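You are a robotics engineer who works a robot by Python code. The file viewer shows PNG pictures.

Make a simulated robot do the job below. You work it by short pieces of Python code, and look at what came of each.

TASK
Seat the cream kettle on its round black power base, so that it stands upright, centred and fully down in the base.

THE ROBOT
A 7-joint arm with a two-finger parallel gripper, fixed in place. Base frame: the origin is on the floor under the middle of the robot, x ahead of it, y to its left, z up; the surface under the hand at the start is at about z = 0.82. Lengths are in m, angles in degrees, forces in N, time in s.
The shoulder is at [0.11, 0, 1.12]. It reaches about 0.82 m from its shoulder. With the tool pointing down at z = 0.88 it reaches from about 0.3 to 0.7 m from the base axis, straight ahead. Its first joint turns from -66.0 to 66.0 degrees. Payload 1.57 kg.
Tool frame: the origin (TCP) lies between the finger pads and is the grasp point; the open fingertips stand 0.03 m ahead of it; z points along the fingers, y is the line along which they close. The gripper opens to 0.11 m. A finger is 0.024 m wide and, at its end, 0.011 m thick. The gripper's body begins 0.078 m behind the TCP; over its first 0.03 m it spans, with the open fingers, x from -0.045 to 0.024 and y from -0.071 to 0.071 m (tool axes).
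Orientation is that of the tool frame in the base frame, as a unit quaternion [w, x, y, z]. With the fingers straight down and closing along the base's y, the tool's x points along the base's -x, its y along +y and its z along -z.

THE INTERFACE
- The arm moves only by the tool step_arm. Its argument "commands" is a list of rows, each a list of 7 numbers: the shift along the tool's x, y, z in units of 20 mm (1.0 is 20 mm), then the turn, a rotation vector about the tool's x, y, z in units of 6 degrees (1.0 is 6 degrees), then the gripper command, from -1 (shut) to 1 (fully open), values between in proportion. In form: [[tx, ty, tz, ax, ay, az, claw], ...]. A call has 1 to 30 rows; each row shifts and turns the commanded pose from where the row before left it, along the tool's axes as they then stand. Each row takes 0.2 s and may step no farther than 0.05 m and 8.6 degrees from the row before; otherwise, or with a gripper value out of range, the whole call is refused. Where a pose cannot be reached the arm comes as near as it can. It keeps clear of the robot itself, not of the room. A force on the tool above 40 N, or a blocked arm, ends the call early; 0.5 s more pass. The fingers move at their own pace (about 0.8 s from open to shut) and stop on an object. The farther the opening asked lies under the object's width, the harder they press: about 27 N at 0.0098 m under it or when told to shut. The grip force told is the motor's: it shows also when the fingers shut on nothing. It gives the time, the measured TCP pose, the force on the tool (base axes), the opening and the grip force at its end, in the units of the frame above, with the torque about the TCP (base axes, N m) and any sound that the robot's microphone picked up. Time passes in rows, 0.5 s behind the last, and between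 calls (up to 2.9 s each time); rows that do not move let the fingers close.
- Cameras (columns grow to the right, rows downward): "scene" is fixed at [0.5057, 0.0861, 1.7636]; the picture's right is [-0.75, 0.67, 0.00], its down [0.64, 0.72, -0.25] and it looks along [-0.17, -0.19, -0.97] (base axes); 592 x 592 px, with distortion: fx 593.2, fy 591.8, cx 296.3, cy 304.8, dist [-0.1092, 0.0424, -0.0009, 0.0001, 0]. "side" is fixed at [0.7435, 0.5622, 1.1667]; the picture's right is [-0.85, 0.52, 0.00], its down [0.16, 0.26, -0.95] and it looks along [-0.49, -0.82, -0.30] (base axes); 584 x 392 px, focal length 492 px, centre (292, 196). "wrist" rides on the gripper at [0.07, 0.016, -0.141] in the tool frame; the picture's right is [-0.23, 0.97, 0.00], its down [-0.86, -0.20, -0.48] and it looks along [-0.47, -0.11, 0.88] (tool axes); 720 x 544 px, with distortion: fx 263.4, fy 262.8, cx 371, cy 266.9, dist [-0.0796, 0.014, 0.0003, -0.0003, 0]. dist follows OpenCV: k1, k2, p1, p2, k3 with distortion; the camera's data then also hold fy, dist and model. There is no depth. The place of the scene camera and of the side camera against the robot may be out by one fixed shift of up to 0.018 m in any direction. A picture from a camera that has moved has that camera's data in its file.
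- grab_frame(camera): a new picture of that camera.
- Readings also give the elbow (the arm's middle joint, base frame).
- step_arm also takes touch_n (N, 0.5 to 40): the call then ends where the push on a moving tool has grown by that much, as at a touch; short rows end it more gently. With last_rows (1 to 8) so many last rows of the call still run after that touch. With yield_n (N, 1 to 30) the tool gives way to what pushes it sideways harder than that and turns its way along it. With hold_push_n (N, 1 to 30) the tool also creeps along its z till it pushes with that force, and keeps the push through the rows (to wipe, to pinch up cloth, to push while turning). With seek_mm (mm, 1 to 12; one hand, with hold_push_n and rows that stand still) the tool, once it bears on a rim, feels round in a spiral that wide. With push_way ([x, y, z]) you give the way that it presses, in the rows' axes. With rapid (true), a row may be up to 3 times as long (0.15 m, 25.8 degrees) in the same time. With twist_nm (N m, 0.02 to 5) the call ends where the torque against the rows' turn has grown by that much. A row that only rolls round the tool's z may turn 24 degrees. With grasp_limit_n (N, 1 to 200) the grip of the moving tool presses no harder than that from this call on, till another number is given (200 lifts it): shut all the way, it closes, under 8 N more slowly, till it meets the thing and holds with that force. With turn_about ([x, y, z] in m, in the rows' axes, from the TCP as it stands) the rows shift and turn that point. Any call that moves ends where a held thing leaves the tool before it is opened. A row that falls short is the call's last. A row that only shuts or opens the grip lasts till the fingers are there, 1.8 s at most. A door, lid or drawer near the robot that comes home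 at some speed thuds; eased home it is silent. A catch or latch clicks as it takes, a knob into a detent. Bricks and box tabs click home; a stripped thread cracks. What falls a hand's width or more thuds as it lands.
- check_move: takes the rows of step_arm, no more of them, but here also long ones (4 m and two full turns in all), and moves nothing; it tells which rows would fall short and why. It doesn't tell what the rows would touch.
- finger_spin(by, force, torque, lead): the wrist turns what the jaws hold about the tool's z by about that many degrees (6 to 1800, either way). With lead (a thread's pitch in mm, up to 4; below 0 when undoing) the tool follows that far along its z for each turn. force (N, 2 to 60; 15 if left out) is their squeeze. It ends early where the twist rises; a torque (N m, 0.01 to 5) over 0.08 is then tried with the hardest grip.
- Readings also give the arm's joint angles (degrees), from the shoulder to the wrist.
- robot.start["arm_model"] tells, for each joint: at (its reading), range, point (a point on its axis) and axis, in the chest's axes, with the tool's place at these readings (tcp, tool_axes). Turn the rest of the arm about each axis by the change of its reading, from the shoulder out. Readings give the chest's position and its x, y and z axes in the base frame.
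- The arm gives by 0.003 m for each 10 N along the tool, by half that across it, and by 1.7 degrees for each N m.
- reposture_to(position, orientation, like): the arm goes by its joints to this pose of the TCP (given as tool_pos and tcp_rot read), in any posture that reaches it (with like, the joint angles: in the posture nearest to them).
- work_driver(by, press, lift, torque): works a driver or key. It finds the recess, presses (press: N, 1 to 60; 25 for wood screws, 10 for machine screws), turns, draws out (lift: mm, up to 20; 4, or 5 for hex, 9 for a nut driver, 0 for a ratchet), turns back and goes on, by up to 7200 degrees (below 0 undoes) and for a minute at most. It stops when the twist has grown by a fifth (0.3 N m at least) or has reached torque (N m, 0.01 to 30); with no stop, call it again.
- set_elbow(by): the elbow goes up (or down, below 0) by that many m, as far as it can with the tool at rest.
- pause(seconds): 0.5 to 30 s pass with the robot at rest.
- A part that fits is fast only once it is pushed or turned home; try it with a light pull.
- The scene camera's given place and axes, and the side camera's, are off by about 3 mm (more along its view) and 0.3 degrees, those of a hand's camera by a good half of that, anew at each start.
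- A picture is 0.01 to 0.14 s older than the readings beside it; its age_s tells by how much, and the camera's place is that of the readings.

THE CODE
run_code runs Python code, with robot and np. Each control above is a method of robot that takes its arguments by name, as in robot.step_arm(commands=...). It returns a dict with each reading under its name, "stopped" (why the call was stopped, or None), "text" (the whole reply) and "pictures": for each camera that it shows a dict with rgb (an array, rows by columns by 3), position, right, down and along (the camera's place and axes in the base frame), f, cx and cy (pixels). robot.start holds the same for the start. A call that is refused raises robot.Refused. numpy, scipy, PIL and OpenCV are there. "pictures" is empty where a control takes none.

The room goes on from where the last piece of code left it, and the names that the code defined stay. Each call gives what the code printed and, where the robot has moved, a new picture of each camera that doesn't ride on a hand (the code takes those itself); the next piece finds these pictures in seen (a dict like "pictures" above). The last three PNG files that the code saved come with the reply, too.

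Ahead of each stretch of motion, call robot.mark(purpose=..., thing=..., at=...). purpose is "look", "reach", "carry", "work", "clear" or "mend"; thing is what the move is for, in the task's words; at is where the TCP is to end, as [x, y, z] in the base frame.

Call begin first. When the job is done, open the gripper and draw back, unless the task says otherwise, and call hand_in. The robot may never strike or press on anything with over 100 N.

Request:
begin()

```text
The code runs in /workdir/runs/start0.
t: 0.0
tool_pos: [0.2906, -0.3656, 1.0597]
tcp_rot: [0.0, -0.001, 1.0, 0.0]
force: [0.3, -0.6, 0.4]
ft_torque: [-0.01, 0.0, 0.0]
finger_gap: 0.1097
gripper_force: 0.0
joint angles: [50.0, 29.6, -10.9, 92.5, 6.3, 58.5, -62.9]
elbow: [0.228, -0.1467, 1.402]
chest position: [0.109, -0.0004, 1.1202]
chest axes: [[1.0, 0.0, 0.0], [0.0, 1.0, 0.0], [0.0, 0.0, 1.0]]
at 0 s; pictures: scene, side
```

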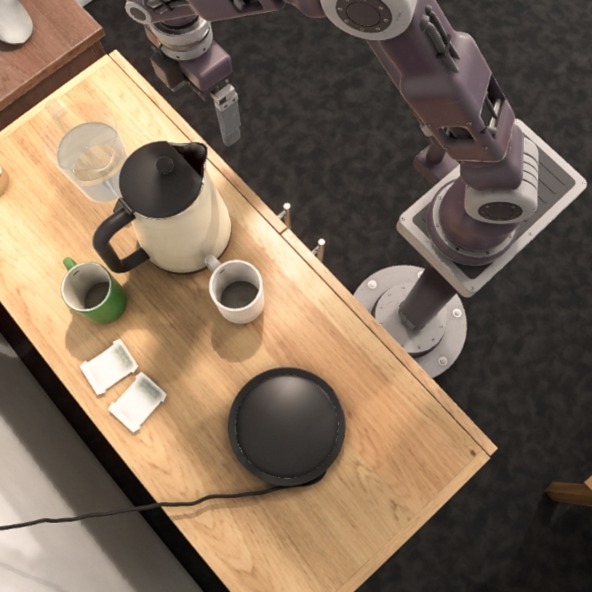

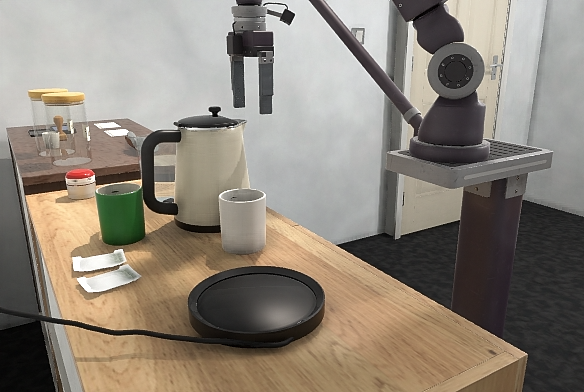

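```python
from PIL import Image
import cv2
print(robot.start.keys())
print(robot.start['arm_model'])
P={}
for c in ['scene','side','wrist']:
    r=robot.grab_frame(camera=c)
    P[c]=r['pictures'][c]
    print(c,{k:v for k,v in P[c].items() if k!='rgb'})
def crop(pic,box,s,name):
    im=Image.fromarray(np.asarray(pic['rgb']).astype(np.uint8)).crop(box)
    im=im.resize((im.width*s,im.height*s),Image.BICUBIC); im.save(name)
crop(P['scene'],(40,100,290,350),4,'a.png')
crop(P['side'],(80,85,300,265),5,'b.png')
crop(P['wrist'],(0,0,720,544),1,'c.png')
```

```text
dict_keys(['stopped', 'text', 't', 'tool_pos', 'tcp_rot', 'force', 'ft_torque', 'finger_gap', 'gripper_force', 'joint angles', 'elbow', 'chest position', 'chest axes', 'pictures', 'arm_model'])
{'at': [50.0, 29.57, -10.91, 92.51, 6.27, 58.48, -62.91], 'range': [[-64.0, 64.0], [-84.0, 118.0], [-147.0, 147.0], [2.0, 147.0], [-164.0, 164.0], [-115.0, 115.0], [-172.0, 172.0]], 'point': [[0.0, 0.0, -0.114], [0.0, 0.0, 0.0], [0.032, -0.0382, 0.0878], [0.1176, -0.1481, 0.2795], [0.157, -0.2183, 0.2617], [0.1803, -0.3651, 0.1752], [0.1803, -0.3652, 0.1112]], 'axis': [[0.0, 0.0, -1.0], [0.766, 0.6428, 0.0], [0.3172, -0.378, 0.8697], [0.858, 0.5051, -0.0934], [0.3897, -0.7586, -0.5222], [0.8894, 0.4571, -0.0003], [0.0, -0.0008, -1.0]], 'slides': [False, False, False, False, False, False, False], 'tcp': [0.1803, -0.3653, -0.0618], 'tool_axes': [[-1.0, -0.002, 0.0], [-0.002, 1.0, -0.0008], [0.0, -0.0008, -1.0]]}
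scene {'position': array([0.5057, 0.0861, 1.7636]), 'right': array([-0.7456,  0.6664,  0.    ]), 'down': array([ 0.6448,  0.7214, -0.2524]), 'along': array([-0.1682, -0.1882, -0.9676]), 'f': 593.2, 'cx': 296.3, 'cy': 304.8, 'fy': 591.8, 'dist': array([-1.092e-01,  4.240e-02, -9.000e-04,  1.000e-04,  0.000e+00]), 'model': 'radial', 'age_s': 0.071}
side {'position': array([0.7435, 0.5622, 1.1667]), 'right': array([-0.855 ,  0.5187,  0.    ]), 'down': array([ 0.1558,  0.2569, -0.9538]), 'along': array([-0.4947, -0.8155, -0.3005]), 'f': 492.3, 'cx': 292.0, 'cy': 196.0, 'age_s': 0.079}
wrist {'position': array([ 0.2192, -0.3482,  1.2002]), 'right': array([0.2248, 0.9744, 0.    ]), 'down': array([ 0.8551, -0.1973,  0.4794]), 'along': array([ 0.4671, -0.1078, -0.8776]), 'f': 263.4, 'cx': 371.0, 'cy': 266.9, 'fy': 262.8, 'dist': array([-0.0796,  0.014 ,  0.0003, -0.0003,  0.    ]), 'model': 'radial', 'age_s': 0.032}
at 0 s; pictures: a.png, b.png, c.png
```

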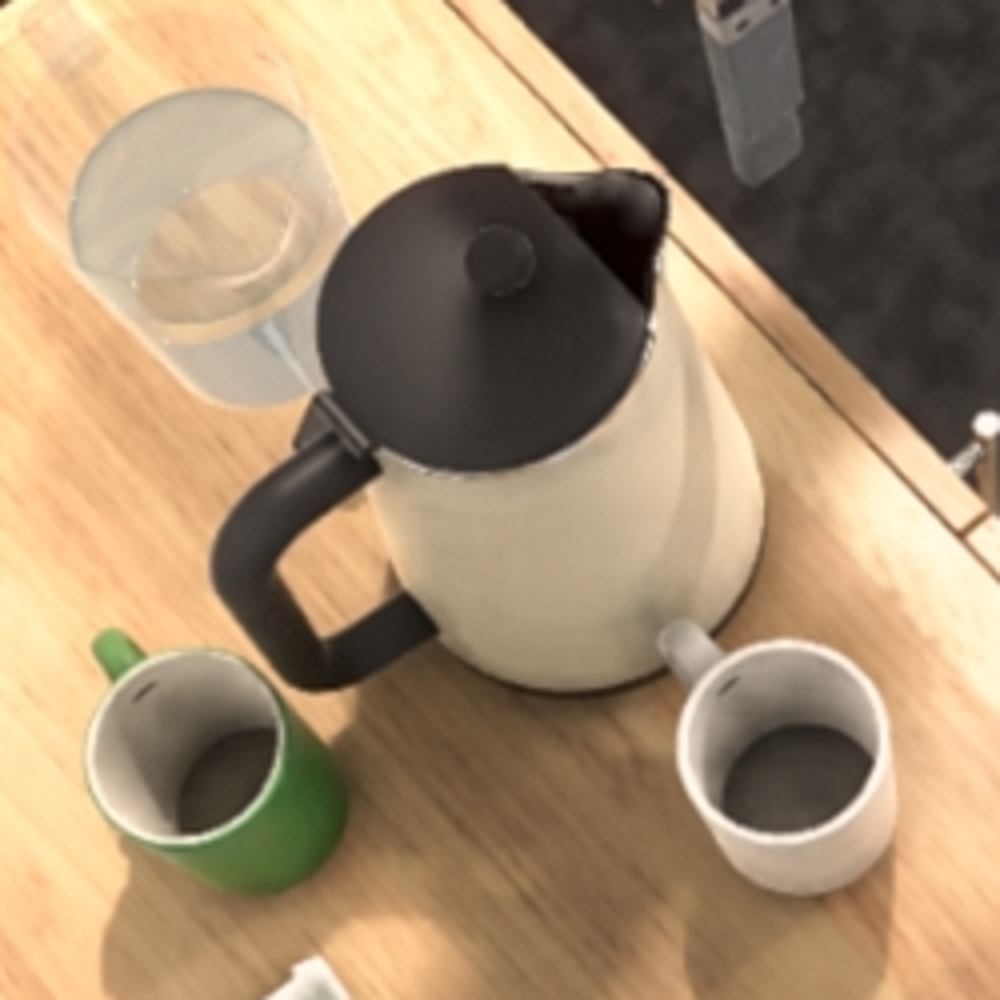

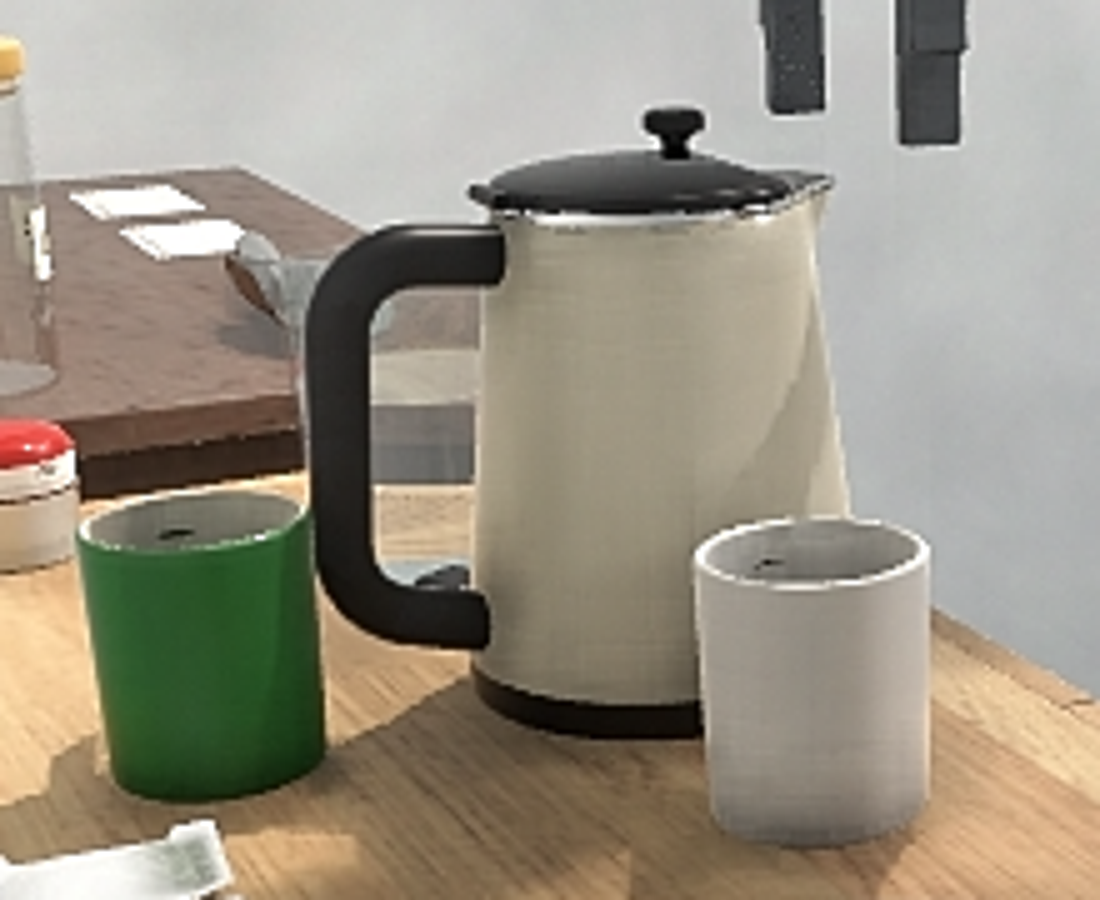

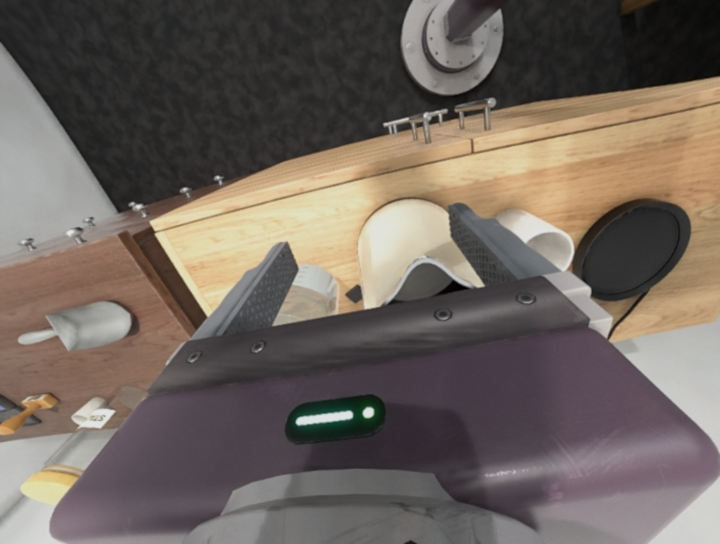

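```python
def K(p): return np.array([[p['f'],0,p['cx']],[0,p.get('fy',p['f']),p['cy']],[0,0,1.]])
def Rm(p): return np.array([p['right'],p['down'],p['along']],float)
def D(p): return np.array(p.get('dist',np.zeros(5)),float)
def proj(p,X,sh=np.zeros(3)):
    X=np.atleast_2d(np.array(X,float)); Xc=(X-(np.array(p['position'])+sh))@Rm(p).T
    uv,_=cv2.projectPoints(Xc,np.zeros(3),np.zeros(3),K(p),D(p)); return uv[:,0]
def ray(p,uv):
    n=cv2.undistortPointsIter(np.array(uv,float).reshape(-1,1,2),K(p),D(p),None,None,(3,100,1e-10))[:,0]
    d=np.c_[n,np.ones(len(n))]@Rm(p); return d/np.linalg.norm(d,axis=1)[:,None]
def onz(p,uv,z,sh=np.zeros(3)):
    d=ray(p,uv); o=np.array(p['position'])+sh; return o+d*((z-o[2])/d[:,2])[:,None]
def tri(obs):
    A=np.zeros((3,3));b=np.zeros(3)
    for p,uv,sh in obs:
        d=ray(p,uv)[0];M=np.eye(3)-np.outer(d,d);A+=M;b+=M@(np.array(p['position'])+sh)
    X=np.linalg.solve(A,b)
    return X,[np.round(proj(p,X,sh)[0]-uv,1) for p,uv,sh in obs]
crop(P['scene'],(210,350,370,510),6,'a.png')
crop(P['side'],(170,250,340,360),6,'b.png')
crop(P['wrist'],(330,170,720,340),3,'c.png')
```

```text
at 0 s; pictures: a.png, b.png, c.png
```

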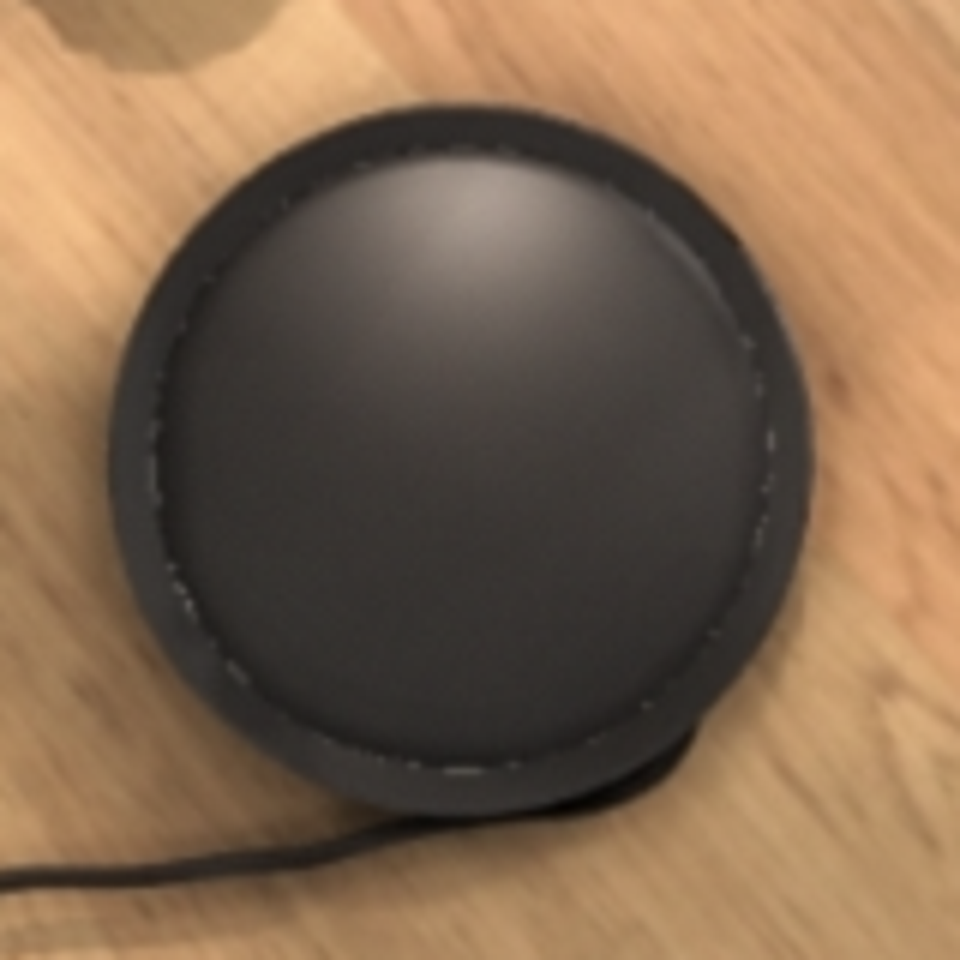

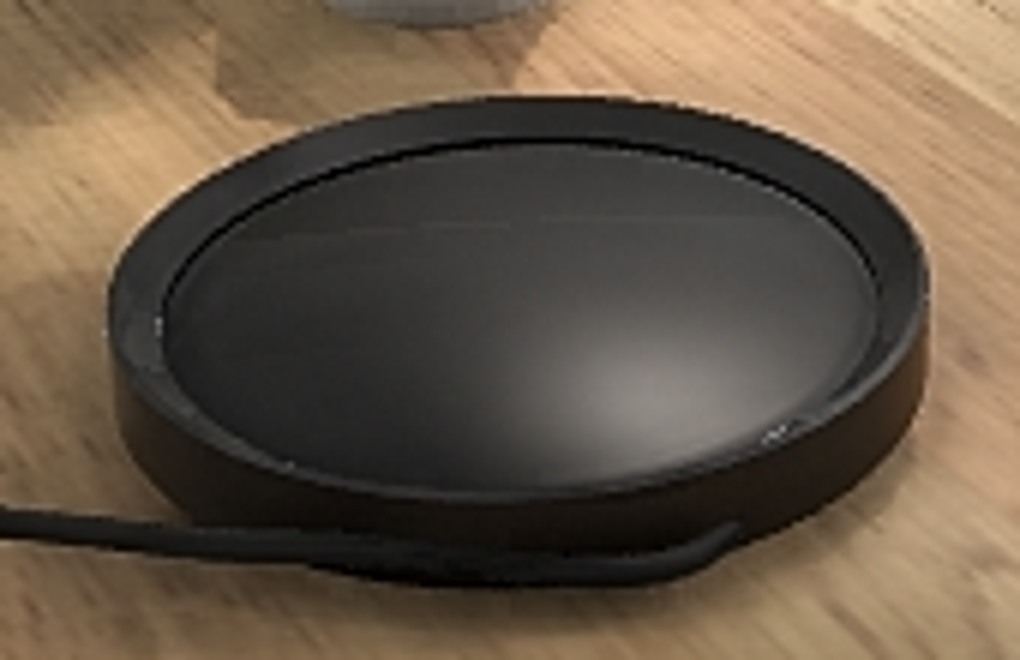

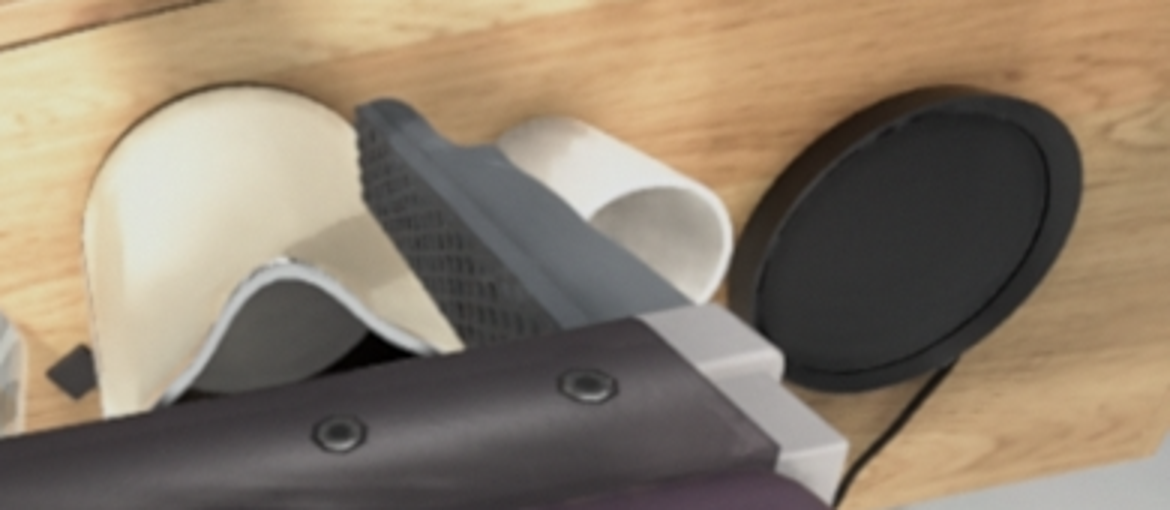

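```python
from scipy.spatial.transform import Rotation as Rot
from PIL import ImageDraw
def q2R(q): return Rot.from_quat([q[1],q[2],q[3],q[0]]).as_matrix()
def overlay(pic,box,s,name,pts=None,lines=None,sh=np.zeros(3),gamma=1.0):
    a=np.asarray(pic['rgb']).astype(float); a=(255*(a/255)**gamma).astype(np.uint8)
    im=Image.fromarray(a).crop(box); im=im.resize((im.width*s,im.height*s),Image.BICUBIC); d=ImageDraw.Draw(im)
    if pts is not None:
        for u,v in proj(pic,pts,sh):
            x,y=(u-box[0])*s,(v-box[1])*s; d.ellipse([x-2,y-2,x+2,y+2],fill=(255,0,0))
    for L in (lines or []):
        uv=(proj(pic,L,sh)-box[:2])*s; d.line([tuple(x) for x in uv],fill=(0,255,255),width=1)
    im.save(name)
p0=np.array(robot.start['tool_pos']);R0=q2R(robot.start['tcp_rot'])
def tips(p,R,gap):
    return np.array([p+R@np.array([x,sg*(gap/2+t),0.03]) for sg in(1,-1) for x in(-.012,.012) for t in(0,.011)])
T=tips(p0,R0,.1097)
print(T); print(proj(P['scene'],T)); print(proj(P['side'],T)); print(proj(P['wrist'],T))
overlay(P['scene'],(150,50,270,170),8,'a.png',T,gamma=.6)
overlay(P['side'],(210,30,310,130),9,'b.png',T,gamma=.7)
overlay(P['wrist'],(220,170,560,340),3,'c.png',T)
```

```text
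[[ 0.30249028 -0.31072611  1.0297    ]
 [ 0.30246828 -0.29972613  1.0297    ]
 [ 0.27849032 -0.31077411  1.0297    ]
 [ 0.27846832 -0.29977413  1.0297    ]
 [ 0.30270968 -0.42042589  1.0297    ]
 [ 0.30273168 -0.43142587  1.0297    ]
 [ 0.27870972 -0.42047389  1.0297    ]
 [ 0.27873172 -0.43147387  1.0297    ]]
[[215.321435   138.72477873]
 [220.34231348 143.87223039]
 [228.49483789 128.57167203]
 [233.53222228 133.66024451]
 [167.15779225  89.44986918]
 [162.5178814   84.71193071]
 [180.13921403  79.86002061]
 [175.47767896  75.17608559]]
[[253.61616499 113.73428728]
 [256.18750603 114.41231711]
 [264.34420711 112.85246895]
 [266.98277466 113.51409758]
 [230.34995206 107.59928377]
 [228.23141836 107.04065346]
 [240.44261762 106.85907449]
 [238.26380224 106.31273007]]
[[449.22449591 241.60046798]
 [464.69317442 238.41962074]
 [445.88089338 209.25606236]
 [462.28619334 205.77641953]
 [302.16086117 272.12450573]
 [288.56655361 274.9719634 ]
 [290.50856978 243.55357157]
 [276.25715746 246.82155958]]
at 0 s; pictures: a.png, b.png, c.png
```

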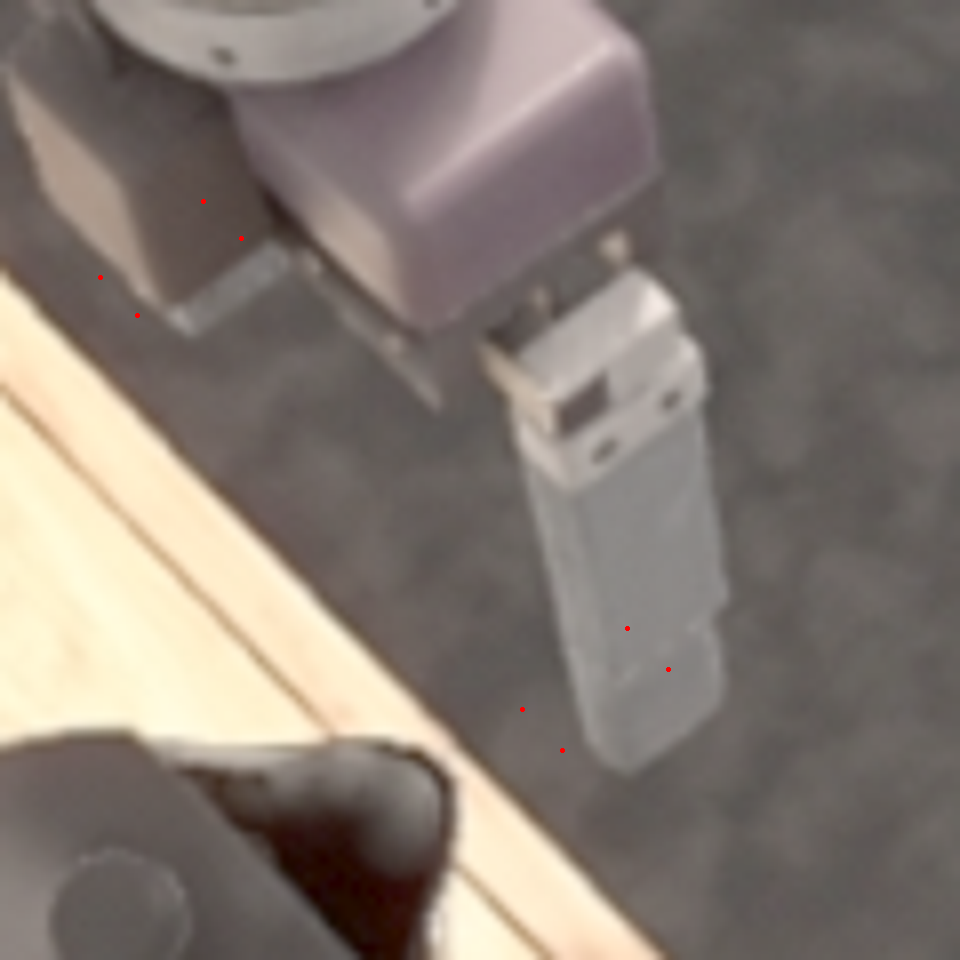

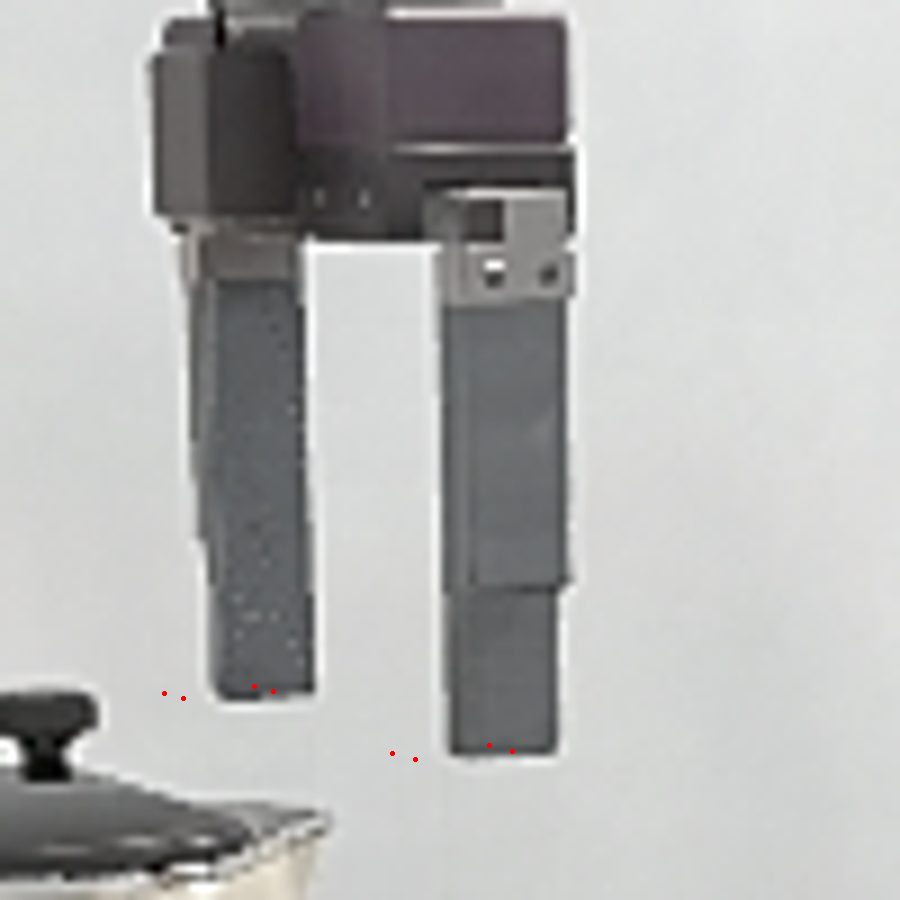

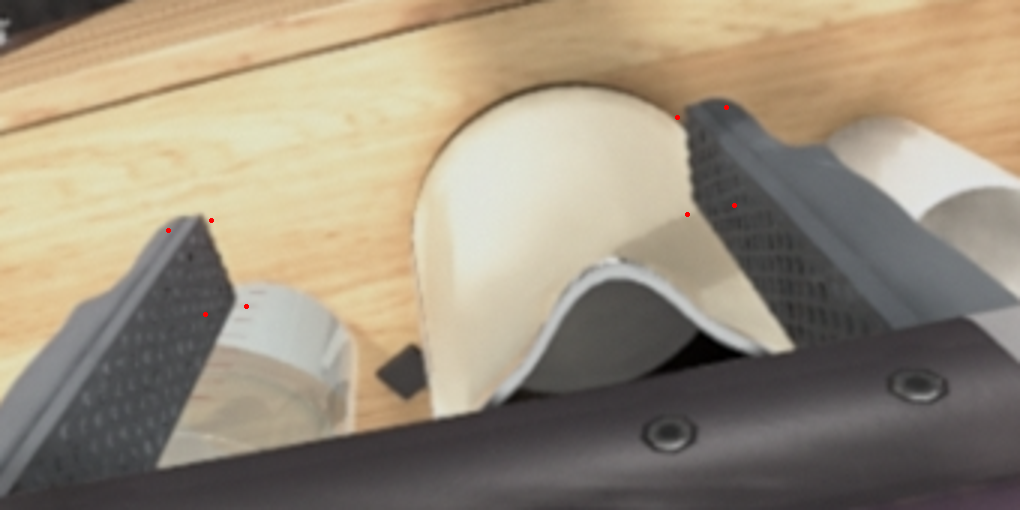

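```python
from scipy.optimize import least_squares
def cp(box,s,pts): return np.array(pts,float)/s+np.array(box)
S,Sd,W=P['scene'],P['side'],P['wrist']
circ={
'bin':[('scene',cp((210,350),6,[(152,470),(180,590),(237,670),(350,750),(462,770),(595,742),(648,706),(715,635),(760,535),(771,440),(750,342),(650,213),(505,148),(365,163),(283,203),(208,280),(157,400)])),
 ('side',cp((170,250),6,[(160,325),(200,240),(300,179),(420,147),(540,138),(700,160),(820,215),(880,300),(780,433),(290,464)])),
 ('wrist',cp((330,170),3,[(1048,190),(1030,135),(1020,255),(950,330),(880,365),(830,372),(780,355),(757,310),(895,127)]))],
'bout':[('scene',cp((210,350),6,[(108,465),(146,345),(250,195),(460,102),(600,132),(735,235),(815,450),(790,590),(700,715),(470,815),(300,780),(170,665),(125,570)])),
 ('side',cp((170,250),6,[(107,325),(150,235),(270,150),(400,108),(540,95),(700,112),(830,165),(905,232),(930,295),(880,390),(750,462),(500,502),(300,478),(170,415)])),
 ('wrist',cp((330,170),3,[(1082,180),(1060,120),(1010,95),(1050,265),(960,352),(840,391),(790,378)]))],
'kbot':[('scene',cp((40,100),4,[(450,648),(510,682),(575,695),(650,682),(735,612),(760,555),(768,510)])),
 ('side',cp((80,85),5,[(478,700),(520,724),(600,738),(690,737)])),
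 ('wrist',cp((330,170),3,[(100,170),(150,113),(240,82),(320,101)]))],
'ktop':[('scene',cp((40,100),4,[(317,330),(340,250),(400,190),(480,165),(650,340),(602,422),(540,462),(470,476),(400,461),(330,385)])),
 ('side',cp((80,85),5,[(490,205),(540,214),(620,217),(700,214),(760,207)]))],
}
pts={'knob':[('scene',cp((40,100),4,(500,260))),('side',cp((80,85),5,(675,112)))],
'spout':[('scene',cp((40,100),4,(660,180))),('side',cp((80,85),5,(832,179))),('wrist',cp((330,170),3,(287,263)))],
'c1':[('scene',np.array([497.5,449.])),('side',np.array([527.5,353.5]))],
'c2':[('scene',np.array([114.5,50.])),('wrist',np.array([150.,221]))]}
fix=[('scene',(T[1]+T[3])/2,cp((150,50),8,(676,742))),('side',T[:4].mean(0),cp((210,30),9,(503,753))),('side',T[4:].mean(0),cp((210,30),9,(263,695)))]
def cams(x):
    out={}
    for i,c in enumerate(['scene','side','wrist']):
        p=dict(P[c]); d=x[3+6*i:9+6*i]
        p['position']=np.array(p['position'])+d[:3]+(x[:3] if c!='wrist' else 0)
        Rr=Rot.from_rotvec(d[3:]).as_matrix()
        for k in('right','down','along'): p[k]=Rr@np.array(p[k])
        out[c]=p
    return out
def res(x):
    C=cams(x); r=list(x[:3]/.012)
    for i,f in enumerate([1,1,.6]):
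        r+=list(x[3+6*i:6+6*i]/(.0025*f))+list(x[6+6*i:9+6*i]/(np.radians(.22)*f))
    j=21
    for n,obs in circ.items():
        cx,cy,cz,rad=x[j:j+4]; j+=4
        for c,uv in obs:
            th=np.linspace(0,2*np.pi,721); L=proj(C[c],np.c_[cx+rad*np.cos(th),cy+rad*np.sin(th),cz+0*th])
            for q in uv:
                k=np.argmin(((L[:-1]-q)**2).sum(1)); t=L[k+1]-L[k]; t/=np.linalg.norm(t); e=q-L[k]; r.append((t[0]*e[1]-t[1]*e[0])/.7)
    for n,obs in pts.items():
        X=x[j:j+3]; j+=3
        for c,uv in obs: r+=list((proj(C[c],X)[0]-uv)/1.)
    for c,X,uv in fix: r+=list((proj(C[c],X)[0]-uv)/.6)
    return np.array(r)
x0=np.r_[np.zeros(21),.47,.04,.84,.08,.47,.04,.845,.09,.42,-.3,.82,.08,.42,-.3,1.0,.06,.42,-.3,1.03,.35,-.3,1.0,.27,.28,.82,.27,-.6,.82]
sol=least_squares(res,x0,x_scale=.01); x=sol.x
np.set_printoptions(precision=4,suppress=True)
print(sol.cost,len(sol.fun)); print(x[:3]); print(x[3:21].reshape(3,6)); print(x[21:37].reshape(4,4)); print(x[37:].reshape(-1,3))
sd=np.sqrt(np.diag(np.linalg.inv(sol.jac.T@sol.jac))); print(sd[21:37].reshape(4,4))
C=cams(x)
```

```text
56.432476512465676 145
[ 0.0058 -0.0107 -0.0025]
[[-0.0011 -0.      0.0003 -0.0014  0.0026  0.0027]
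 [ 0.0013 -0.0004 -0.0005 -0.0008  0.0043 -0.0008]
 [ 0.001  -0.0013  0.      0.0005 -0.0012  0.0001]]
[[ 0.4862  0.0277  0.8367  0.0794]
 [ 0.4863  0.0294  0.8433  0.0893]
 [ 0.3986 -0.3305  0.823   0.0771]
 [ 0.397  -0.3402  1.0001  0.0609]]
[[ 0.3868 -0.3281  1.0458]
 [ 0.32   -0.329   1.0167]
 [ 0.2647  0.2758  0.8223]
 [ 0.2652 -0.7303  0.8061]]
[[0.0013 0.0018 0.0015 0.0004]
 [0.0013 0.0018 0.0015 0.0004]
 [0.001  0.0012 0.0017 0.0007]
 [0.0011 0.0012 0.0012 0.0005]]
at 0 s; pictures: none, as the robot has not moved
```

```python
th=np.linspace(0,2*np.pi,121)
def circle(cx,cy,cz,r): return np.c_[cx+r*np.cos(th),cy+r*np.sin(th),cz+0*th]
L=[circle(*c) for c in x[21:37].reshape(4,4)]
overlay(C['scene'],(70,120,250,300),6,'a.png',lines=L,gamma=.6)
overlay(C['side'],(120,90,280,250),7,'b.png',lines=L,gamma=.6)
a=Image.fromarray(S['rgb']).crop((90,25,150,85)).resize((600,600),Image.BICUBIC);b=Image.fromarray(W['rgb']).crop((120,195,180,255)).resize((600,600),Image.BICUBIC)
im=Image.new('RGB',(1200,600));im.paste(a,(0,0));im.paste(b,(600,0));im.save('c.png')
```

```text
at 0 s; pictures: a.png, b.png, c.png
```

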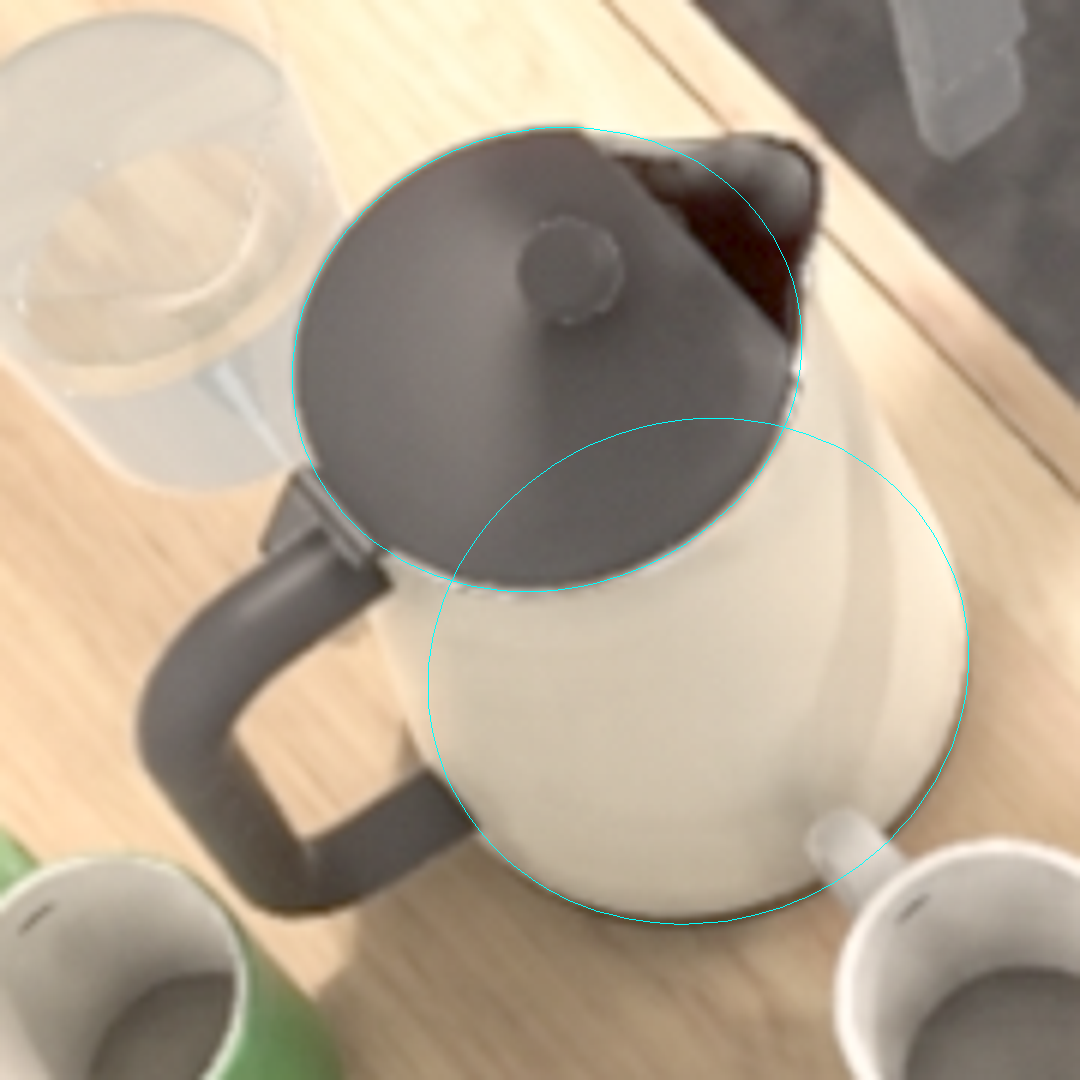

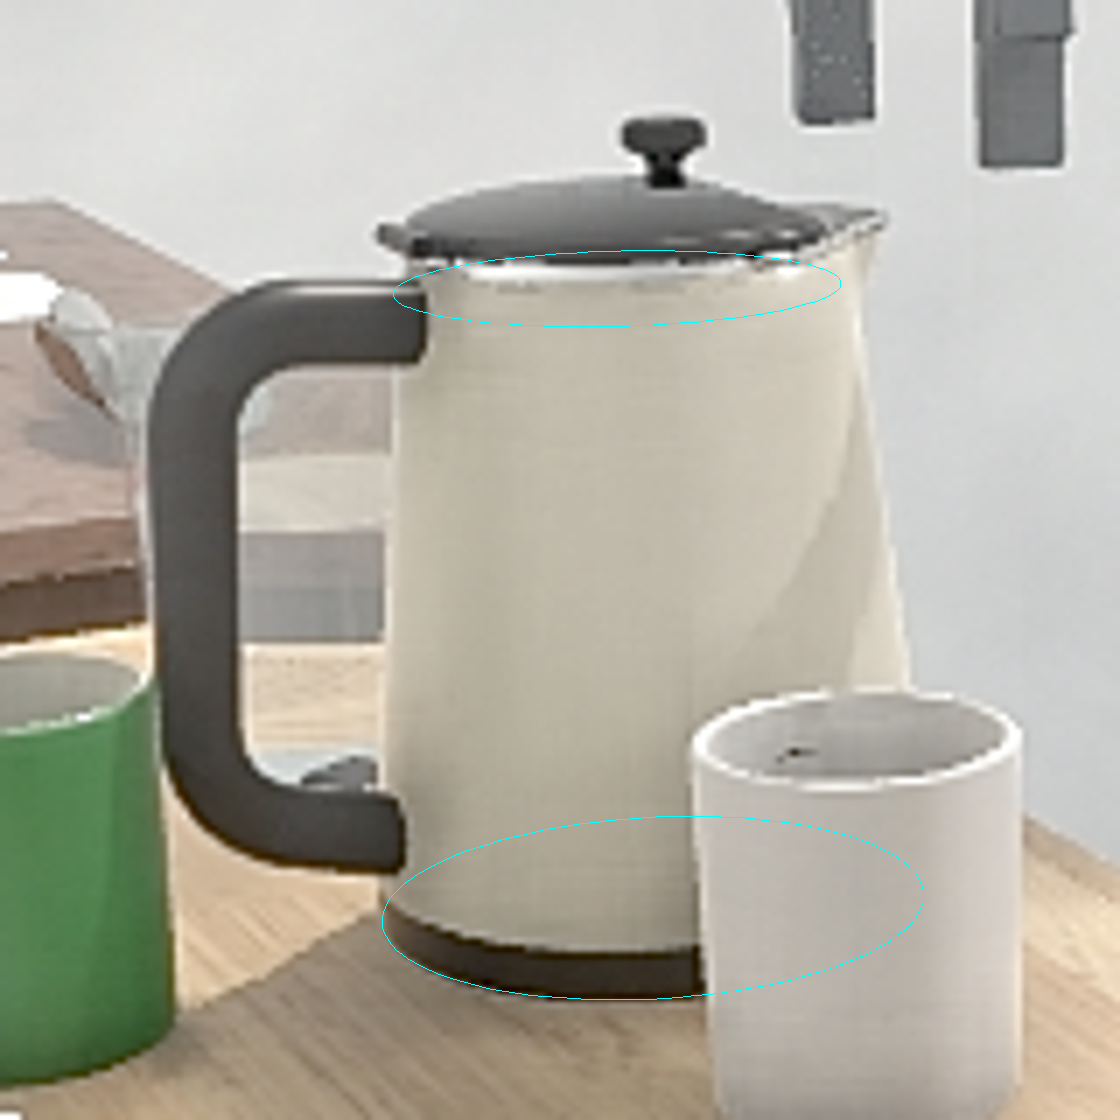

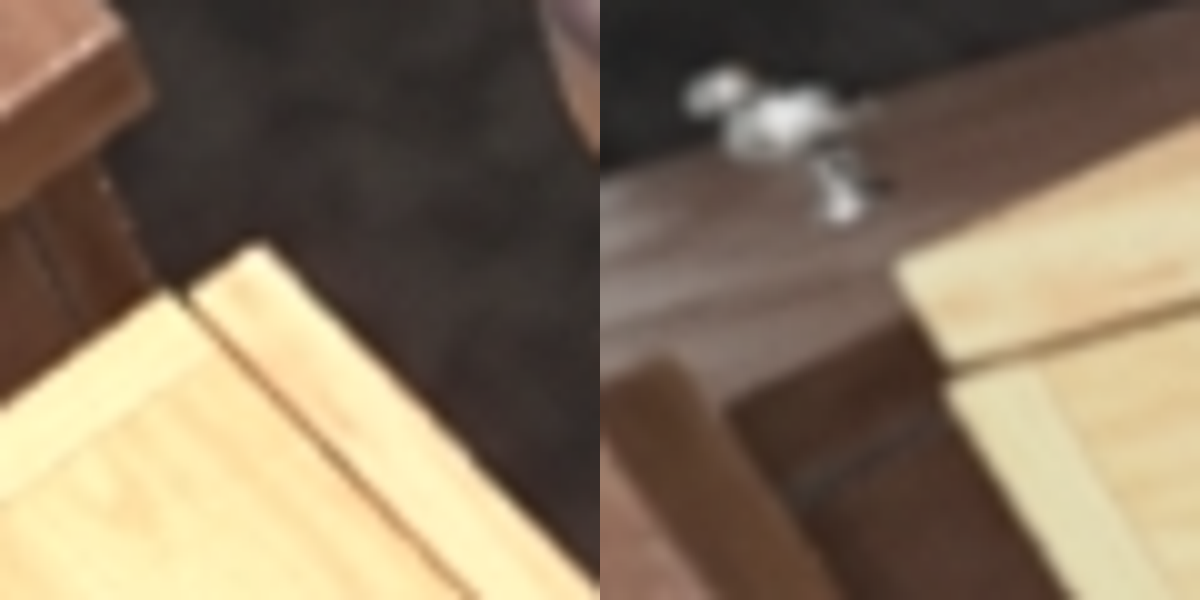

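```python
pts['c2']=[('scene',np.array([116.,49.])),('wrist',np.array([149.2,221.3]))]
def res2(x):
    c=x[21:37].reshape(4,4); q=x[37:].reshape(-1,3)
    return np.r_[res(x),(c[0,:2]-c[1,:2])/.0003,(c[2,:2]-c[3,:2])/.0005,(q[2,2]-c[2,2])/.002,(q[3,2]-q[2,2])/.001]
x0=x.copy(); x0[33:37]=[.398,-.33,1.014,.06]
sol=least_squares(res2,x0,x_scale=.01); x=sol.x
print(sol.cost,len(sol.fun)); print(x[:3]); print(x[3:21].reshape(3,6)); print(x[21:37].reshape(4,4)); print(x[37:].reshape(-1,3))
C=cams(x); kc=x[29:31].copy(); bc=x[21:23].copy(); zt=x[31]
def onplane(p,uv,ang,off=0):
    n=np.array([-np.sin(ang),np.cos(ang),0]); e=np.array([np.cos(ang),np.sin(ang),0]); o=np.array(p['position']); c=np.r_[kc,0]+off*n
    d=ray(p,uv); X=o+d*(((c-o)@n)/(d@n))[:,None]; return np.c_[(X-c)@e,X[:,2]]
side_out=cp((120,90),7,[(400,281),(290,279),(200,320),(150,420),(155,600),(163,760),(215,840),(300,868),(390,873)])
side_in=cp((120,90),7,[(390,365),(300,365),(255,385),(238,430),(241,600),(245,740),(265,778),(310,792)])
scene_c=cp((70,120),6,[(355,565),(280,610),(205,680),(185,735),(230,810),(290,875),(370,845),(450,800)])
for a in (0,3,6,9,12):
    print(a); print(onplane(C['side'],side_out,np.radians(a)).T); print(onplane(C['side'],side_in,np.radians(a)).T); print(onplane(C['scene'],scene_c,np.radians(a)).T)
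```

```text
37.159731302307065 151
[ 0.0054 -0.0101 -0.0022]
[[-0.0011 -0.0002 -0.     -0.0019  0.0018  0.0015]
 [ 0.0014 -0.0002 -0.0001 -0.001   0.0024 -0.0001]
 [ 0.0011 -0.0014 -0.      0.0001 -0.0014  0.    ]]
[[ 0.4865  0.028   0.8366  0.0794]
 [ 0.4864  0.0285  0.8429  0.0895]
 [ 0.3987 -0.3309  0.8227  0.0771]
 [ 0.3988 -0.3311  1.0164  0.0596]]
[[ 0.3867 -0.3281  1.046 ]
 [ 0.32   -0.3292  1.0168]
 [ 0.2652  0.2761  0.8222]
 [ 0.2642 -0.717   0.8221]]
0
[[0.0637 0.0929 0.117  0.1319 0.1349 0.1366 0.1249 0.1028 0.078 ]
 [1.0088 1.0119 1.0035 0.979  0.9316 0.8882 0.8638 0.8518 0.8458]]
[[0.068  0.0921 0.1043 0.1096 0.1126 0.1147 0.1102 0.0984]
 [0.9868 0.9892 0.9852 0.9739 0.9285 0.8902 0.8788 0.8728]]
[[0.0645 0.0848 0.1085 0.1204 0.1243 0.1241 0.1029 0.0786]
 [0.994  0.9993 0.9953 0.9802 0.9346 0.8831 0.8663 0.8565]]
3
[[0.0649 0.0945 0.1188 0.1339 0.1368 0.1386 0.1268 0.1045 0.0794]
 [1.0094 1.0128 1.0046 0.9804 0.9335 0.8904 0.866  0.8537 0.8473]]
[[0.0693 0.0936 0.106  0.1114 0.1144 0.1165 0.112  0.1   ]
 [0.9875 0.9902 0.9863 0.9751 0.9301 0.8921 0.8807 0.8745]]
[[0.0649 0.0852 0.1087 0.1204 0.1243 0.124  0.1032 0.079 ]
 [1.0004 1.0077 1.006  0.9923 0.9478 0.8971 0.8782 0.8657]]
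6
[[0.0664 0.0964 0.121  0.1362 0.1392 0.141  0.1291 0.1065 0.0811]
 [1.0101 1.0137 1.0058 0.982  0.9354 0.8928 0.8684 0.8557 0.8489]]
[[0.0708 0.0955 0.108  0.1135 0.1165 0.1187 0.1141 0.102 ]
 [0.9883 0.9912 0.9875 0.9764 0.9318 0.894  0.8826 0.8763]]
[[0.0656 0.0859 0.1092 0.1208 0.1246 0.1243 0.1037 0.0797]
 [1.0069 1.0162 1.0168 1.0044 0.961  0.9112 0.8902 0.8751]]
9
[[0.068  0.0987 0.1237 0.1391 0.1421 0.1439 0.1318 0.1089 0.0831]
 [1.0107 1.0146 1.007  0.9835 0.9374 0.8952 0.8708 0.8578 0.8505]]
[[0.0726 0.0978 0.1105 0.116  0.1191 0.1213 0.1166 0.1044]
 [0.9891 0.9923 0.9887 0.9778 0.9335 0.8961 0.8847 0.8782]]
[[0.0665 0.0868 0.11   0.1214 0.1252 0.125  0.1046 0.0806]
 [1.0136 1.0248 1.0277 1.0167 0.9744 0.9253 0.9023 0.8846]]
12
[[0.07   0.1013 0.1268 0.1424 0.1455 0.1473 0.1351 0.1118 0.0854]
 [1.0114 1.0156 1.0083 0.9852 0.9396 0.8978 0.8733 0.86   0.8522]]
[[0.0746 0.1004 0.1133 0.119  0.1221 0.1243 0.1196 0.1071]
 [0.9899 0.9934 0.99   0.9792 0.9353 0.8982 0.8868 0.8802]]
[[0.0675 0.0879 0.1111 0.1225 0.1262 0.126  0.1057 0.0817]
 [1.0205 1.0336 1.0388 1.0291 0.9879 0.9397 0.9147 0.8943]]
at 0 s; pictures: none, as the robot has not moved
```

```python
z3=np.zeros(3)
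print('green',tri([(C['scene'],cp((40,100),4,(185,746)),z3),(C['side'],cp((80,85),5,(195,520)),z3)]))
print('white',tri([(C['scene'],cp((40,100),4,(785,741)),z3),(C['side'],cp((80,85),5,(812,553)),z3)]))
print('green rim',onz(C['scene'],cp((40,100),4,[(258,678),(110,810),(108,632)]),.915))
print('white rim',onz(C['scene'],cp((40,100),4,[(678,745),(890,745),(668,625)]),.915))
print('jug',onz(C['scene'],cp((40,100),4,[(190,185),(300,385)]),.90),onz(C['scene'],cp((40,100),4,[(300,385)]),.85))
print('switch',tri([(C['scene'],cp((70,120),6,(295,535)),z3),(C['side'],cp((120,90),7,(338,772)),z3),(C['wrist'],cp((330,170),3,(78,372)),z3)]))
from scipy.interpolate import CubicSpline, PchipInterpolator
def rows_from(p,R,poses):
    rows=[]
    for q,Q,g in poses:
        rows.append([float(v) for v in np.r_[R.T@(q-p)/.02,np.degrees(Rot.from_matrix(R.T@Q).as_rotvec())/6,g]]); p,R=q,Q
    return rows
def path(wps,n):
    wps=np.array(wps,float); s=np.r_[0,np.cumsum(np.linalg.norm(np.diff(wps,axis=0),axis=1))]
    u=np.arange(1,n+1)/n; e=.5*u+.5*(u*u*(3-2*u)); return PchipInterpolator(s,wps)(e*s[-1]),e
def slerp(A,B,t): return A@Rot.from_rotvec(t*Rot.from_matrix(A.T@B).as_rotvec()).as_matrix()
Rd=np.diag([-1.,1,-1])
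gx=kc[0]+.121; gy=kc[1]
def chk(wps):
    r=robot.check_move(commands=rows_from(p0,R0,[(np.array(w),Rd,0) for w in wps])); print(r['text'])
chk([(.31,-.36,1.095),(.40,-.345,1.105),(.48,gy,1.09),(gx,gy,1.055),(gx,gy,.945),(gx,gy,1.075),(.56,-.17,1.08),(bc[0]+.121,bc[1],1.05),(bc[0]+.121,bc[1],.96)])
chk([(gx,gy,1.055),(gx,gy,1.09),(gx,gy,1.11),(gx,gy,1.13)])
```

```text
green (array([ 0.5785, -0.3225,  0.9154]), [array([ 0.3, -0.1]), array([-0.3, -0. ])])
white (array([ 0.4084, -0.1727,  0.9158]), [array([-0.1,  0. ]), array([0.1, 0. ])])
green rim [[ 0.5418 -0.3258  0.915 ]
 [ 0.6155 -0.3219  0.915 ]
 [ 0.5744 -0.3801  0.915 ]]
white rim [[ 0.439  -0.1984  0.915 ]
 [ 0.3799 -0.1457  0.915 ]
 [ 0.4117 -0.2376  0.915 ]]
jug [[ 0.4358 -0.5257  0.9   ]
 [ 0.4557 -0.4212  0.9   ]] [[ 0.4525 -0.45    0.85  ]]
switch (array([ 0.459 , -0.4301,  0.8427]), [array([ 1. , -0.8]), array([0.4, 1. ]), array([-0.1,  2. ])])
every row is in reach
every row is in reach
at 0 s; pictures: scene, side
```

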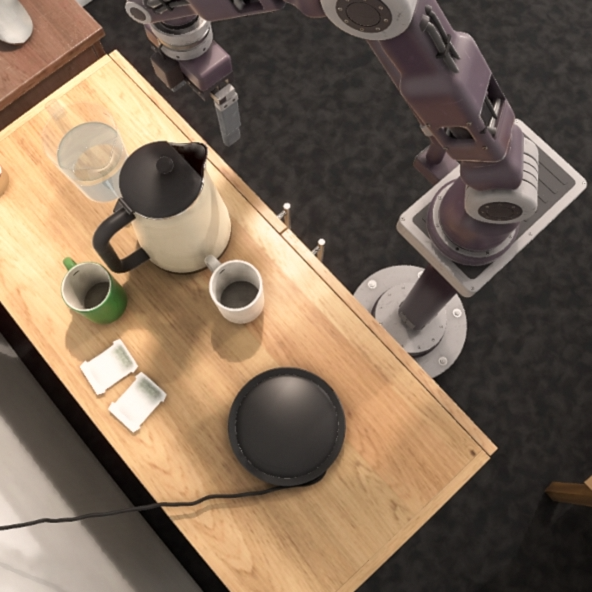

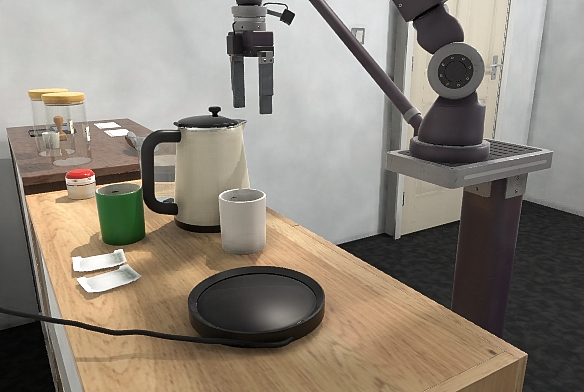

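```python
cmd=[p0.copy(),R0.copy(),1.0]
def go(wps,n,R1=None,g1=None,**kw):
    R1=cmd[1] if R1 is None else R1; g1=cmd[2] if g1 is None else g1
    Q,e=path([cmd[0]]+list(wps),n)
    poses=[(q,slerp(cmd[1],R1,t),cmd[2]+(g1-cmd[2])*t) for q,t in zip(Q,e)]
    r=robot.step_arm(commands=rows_from(cmd[0],cmd[1],poses),**kw)
    cmd[:]=[Q[-1].copy(),R1.copy(),g1]; print(r['text']); return r
def cam(c):
    p=robot.grab_frame(camera=c)['pictures'][c]
    if c!='wrist': q=dict(C[c]); q['rgb']=p['rgb']; return q
    return p
robot.mark(purpose='reach',thing='cream kettle',at=[float(gx),float(gy),1.05])
r=go([(.325,-.358,1.094),(.40,-.342,1.105),(.485,gy,1.088),(gx,gy,1.05)],11,Rd,0.0)
w1=cam('wrist'); s1=cam('scene'); d1=cam('side')
H=[np.array([[kc[0]+a,kc[1]+o,b] for a,b in[(.064,1.0),(.095,1.0),(.115,.992),(.123,.975),(.124,.885)]]) for o in(-.0105,.0105)]
T1=tips(np.array(r['tool_pos']),q2R(r['tcp_rot']),r['finger_gap'])
overlay(w1,(240,130,500,360),4,'a.png',T1,lines=H+[circle(*x[33:37])],gamma=.7)
overlay(s1,(20,120,240,340),4,'b.png',T1,lines=H,gamma=.7)
overlay(d1,(90,50,290,250),5,'c.png',T1,lines=H,gamma=.7)
```

```text
t: 2.8
tool_pos: [0.5184, -0.3301, 1.0484]
tcp_rot: [-0.001, 0.001, 1.0, 0.0]
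force: [-0.2, -0.9, 1.1]
ft_torque: [0.01, -0.02, 0.01]
finger_gap: 0.0554
gripper_force: 0.2
joint angles: [32.4, 51.6, -4.1, 50.0, 3.2, 78.5, -35.4]
elbow: [0.3451, -0.1531, 1.3092]
joints allow a turn about the tool's z of: [220.0, -160.0]
chest position: [0.109, -0.0004, 1.1202]
chest axes: [[1.0, 0.0, 0.0], [0.0, 1.0, 0.0], [0.0, 0.0, 1.0]]
at 3 s; pictures: scene, side, a.png, b.png, c.png
```

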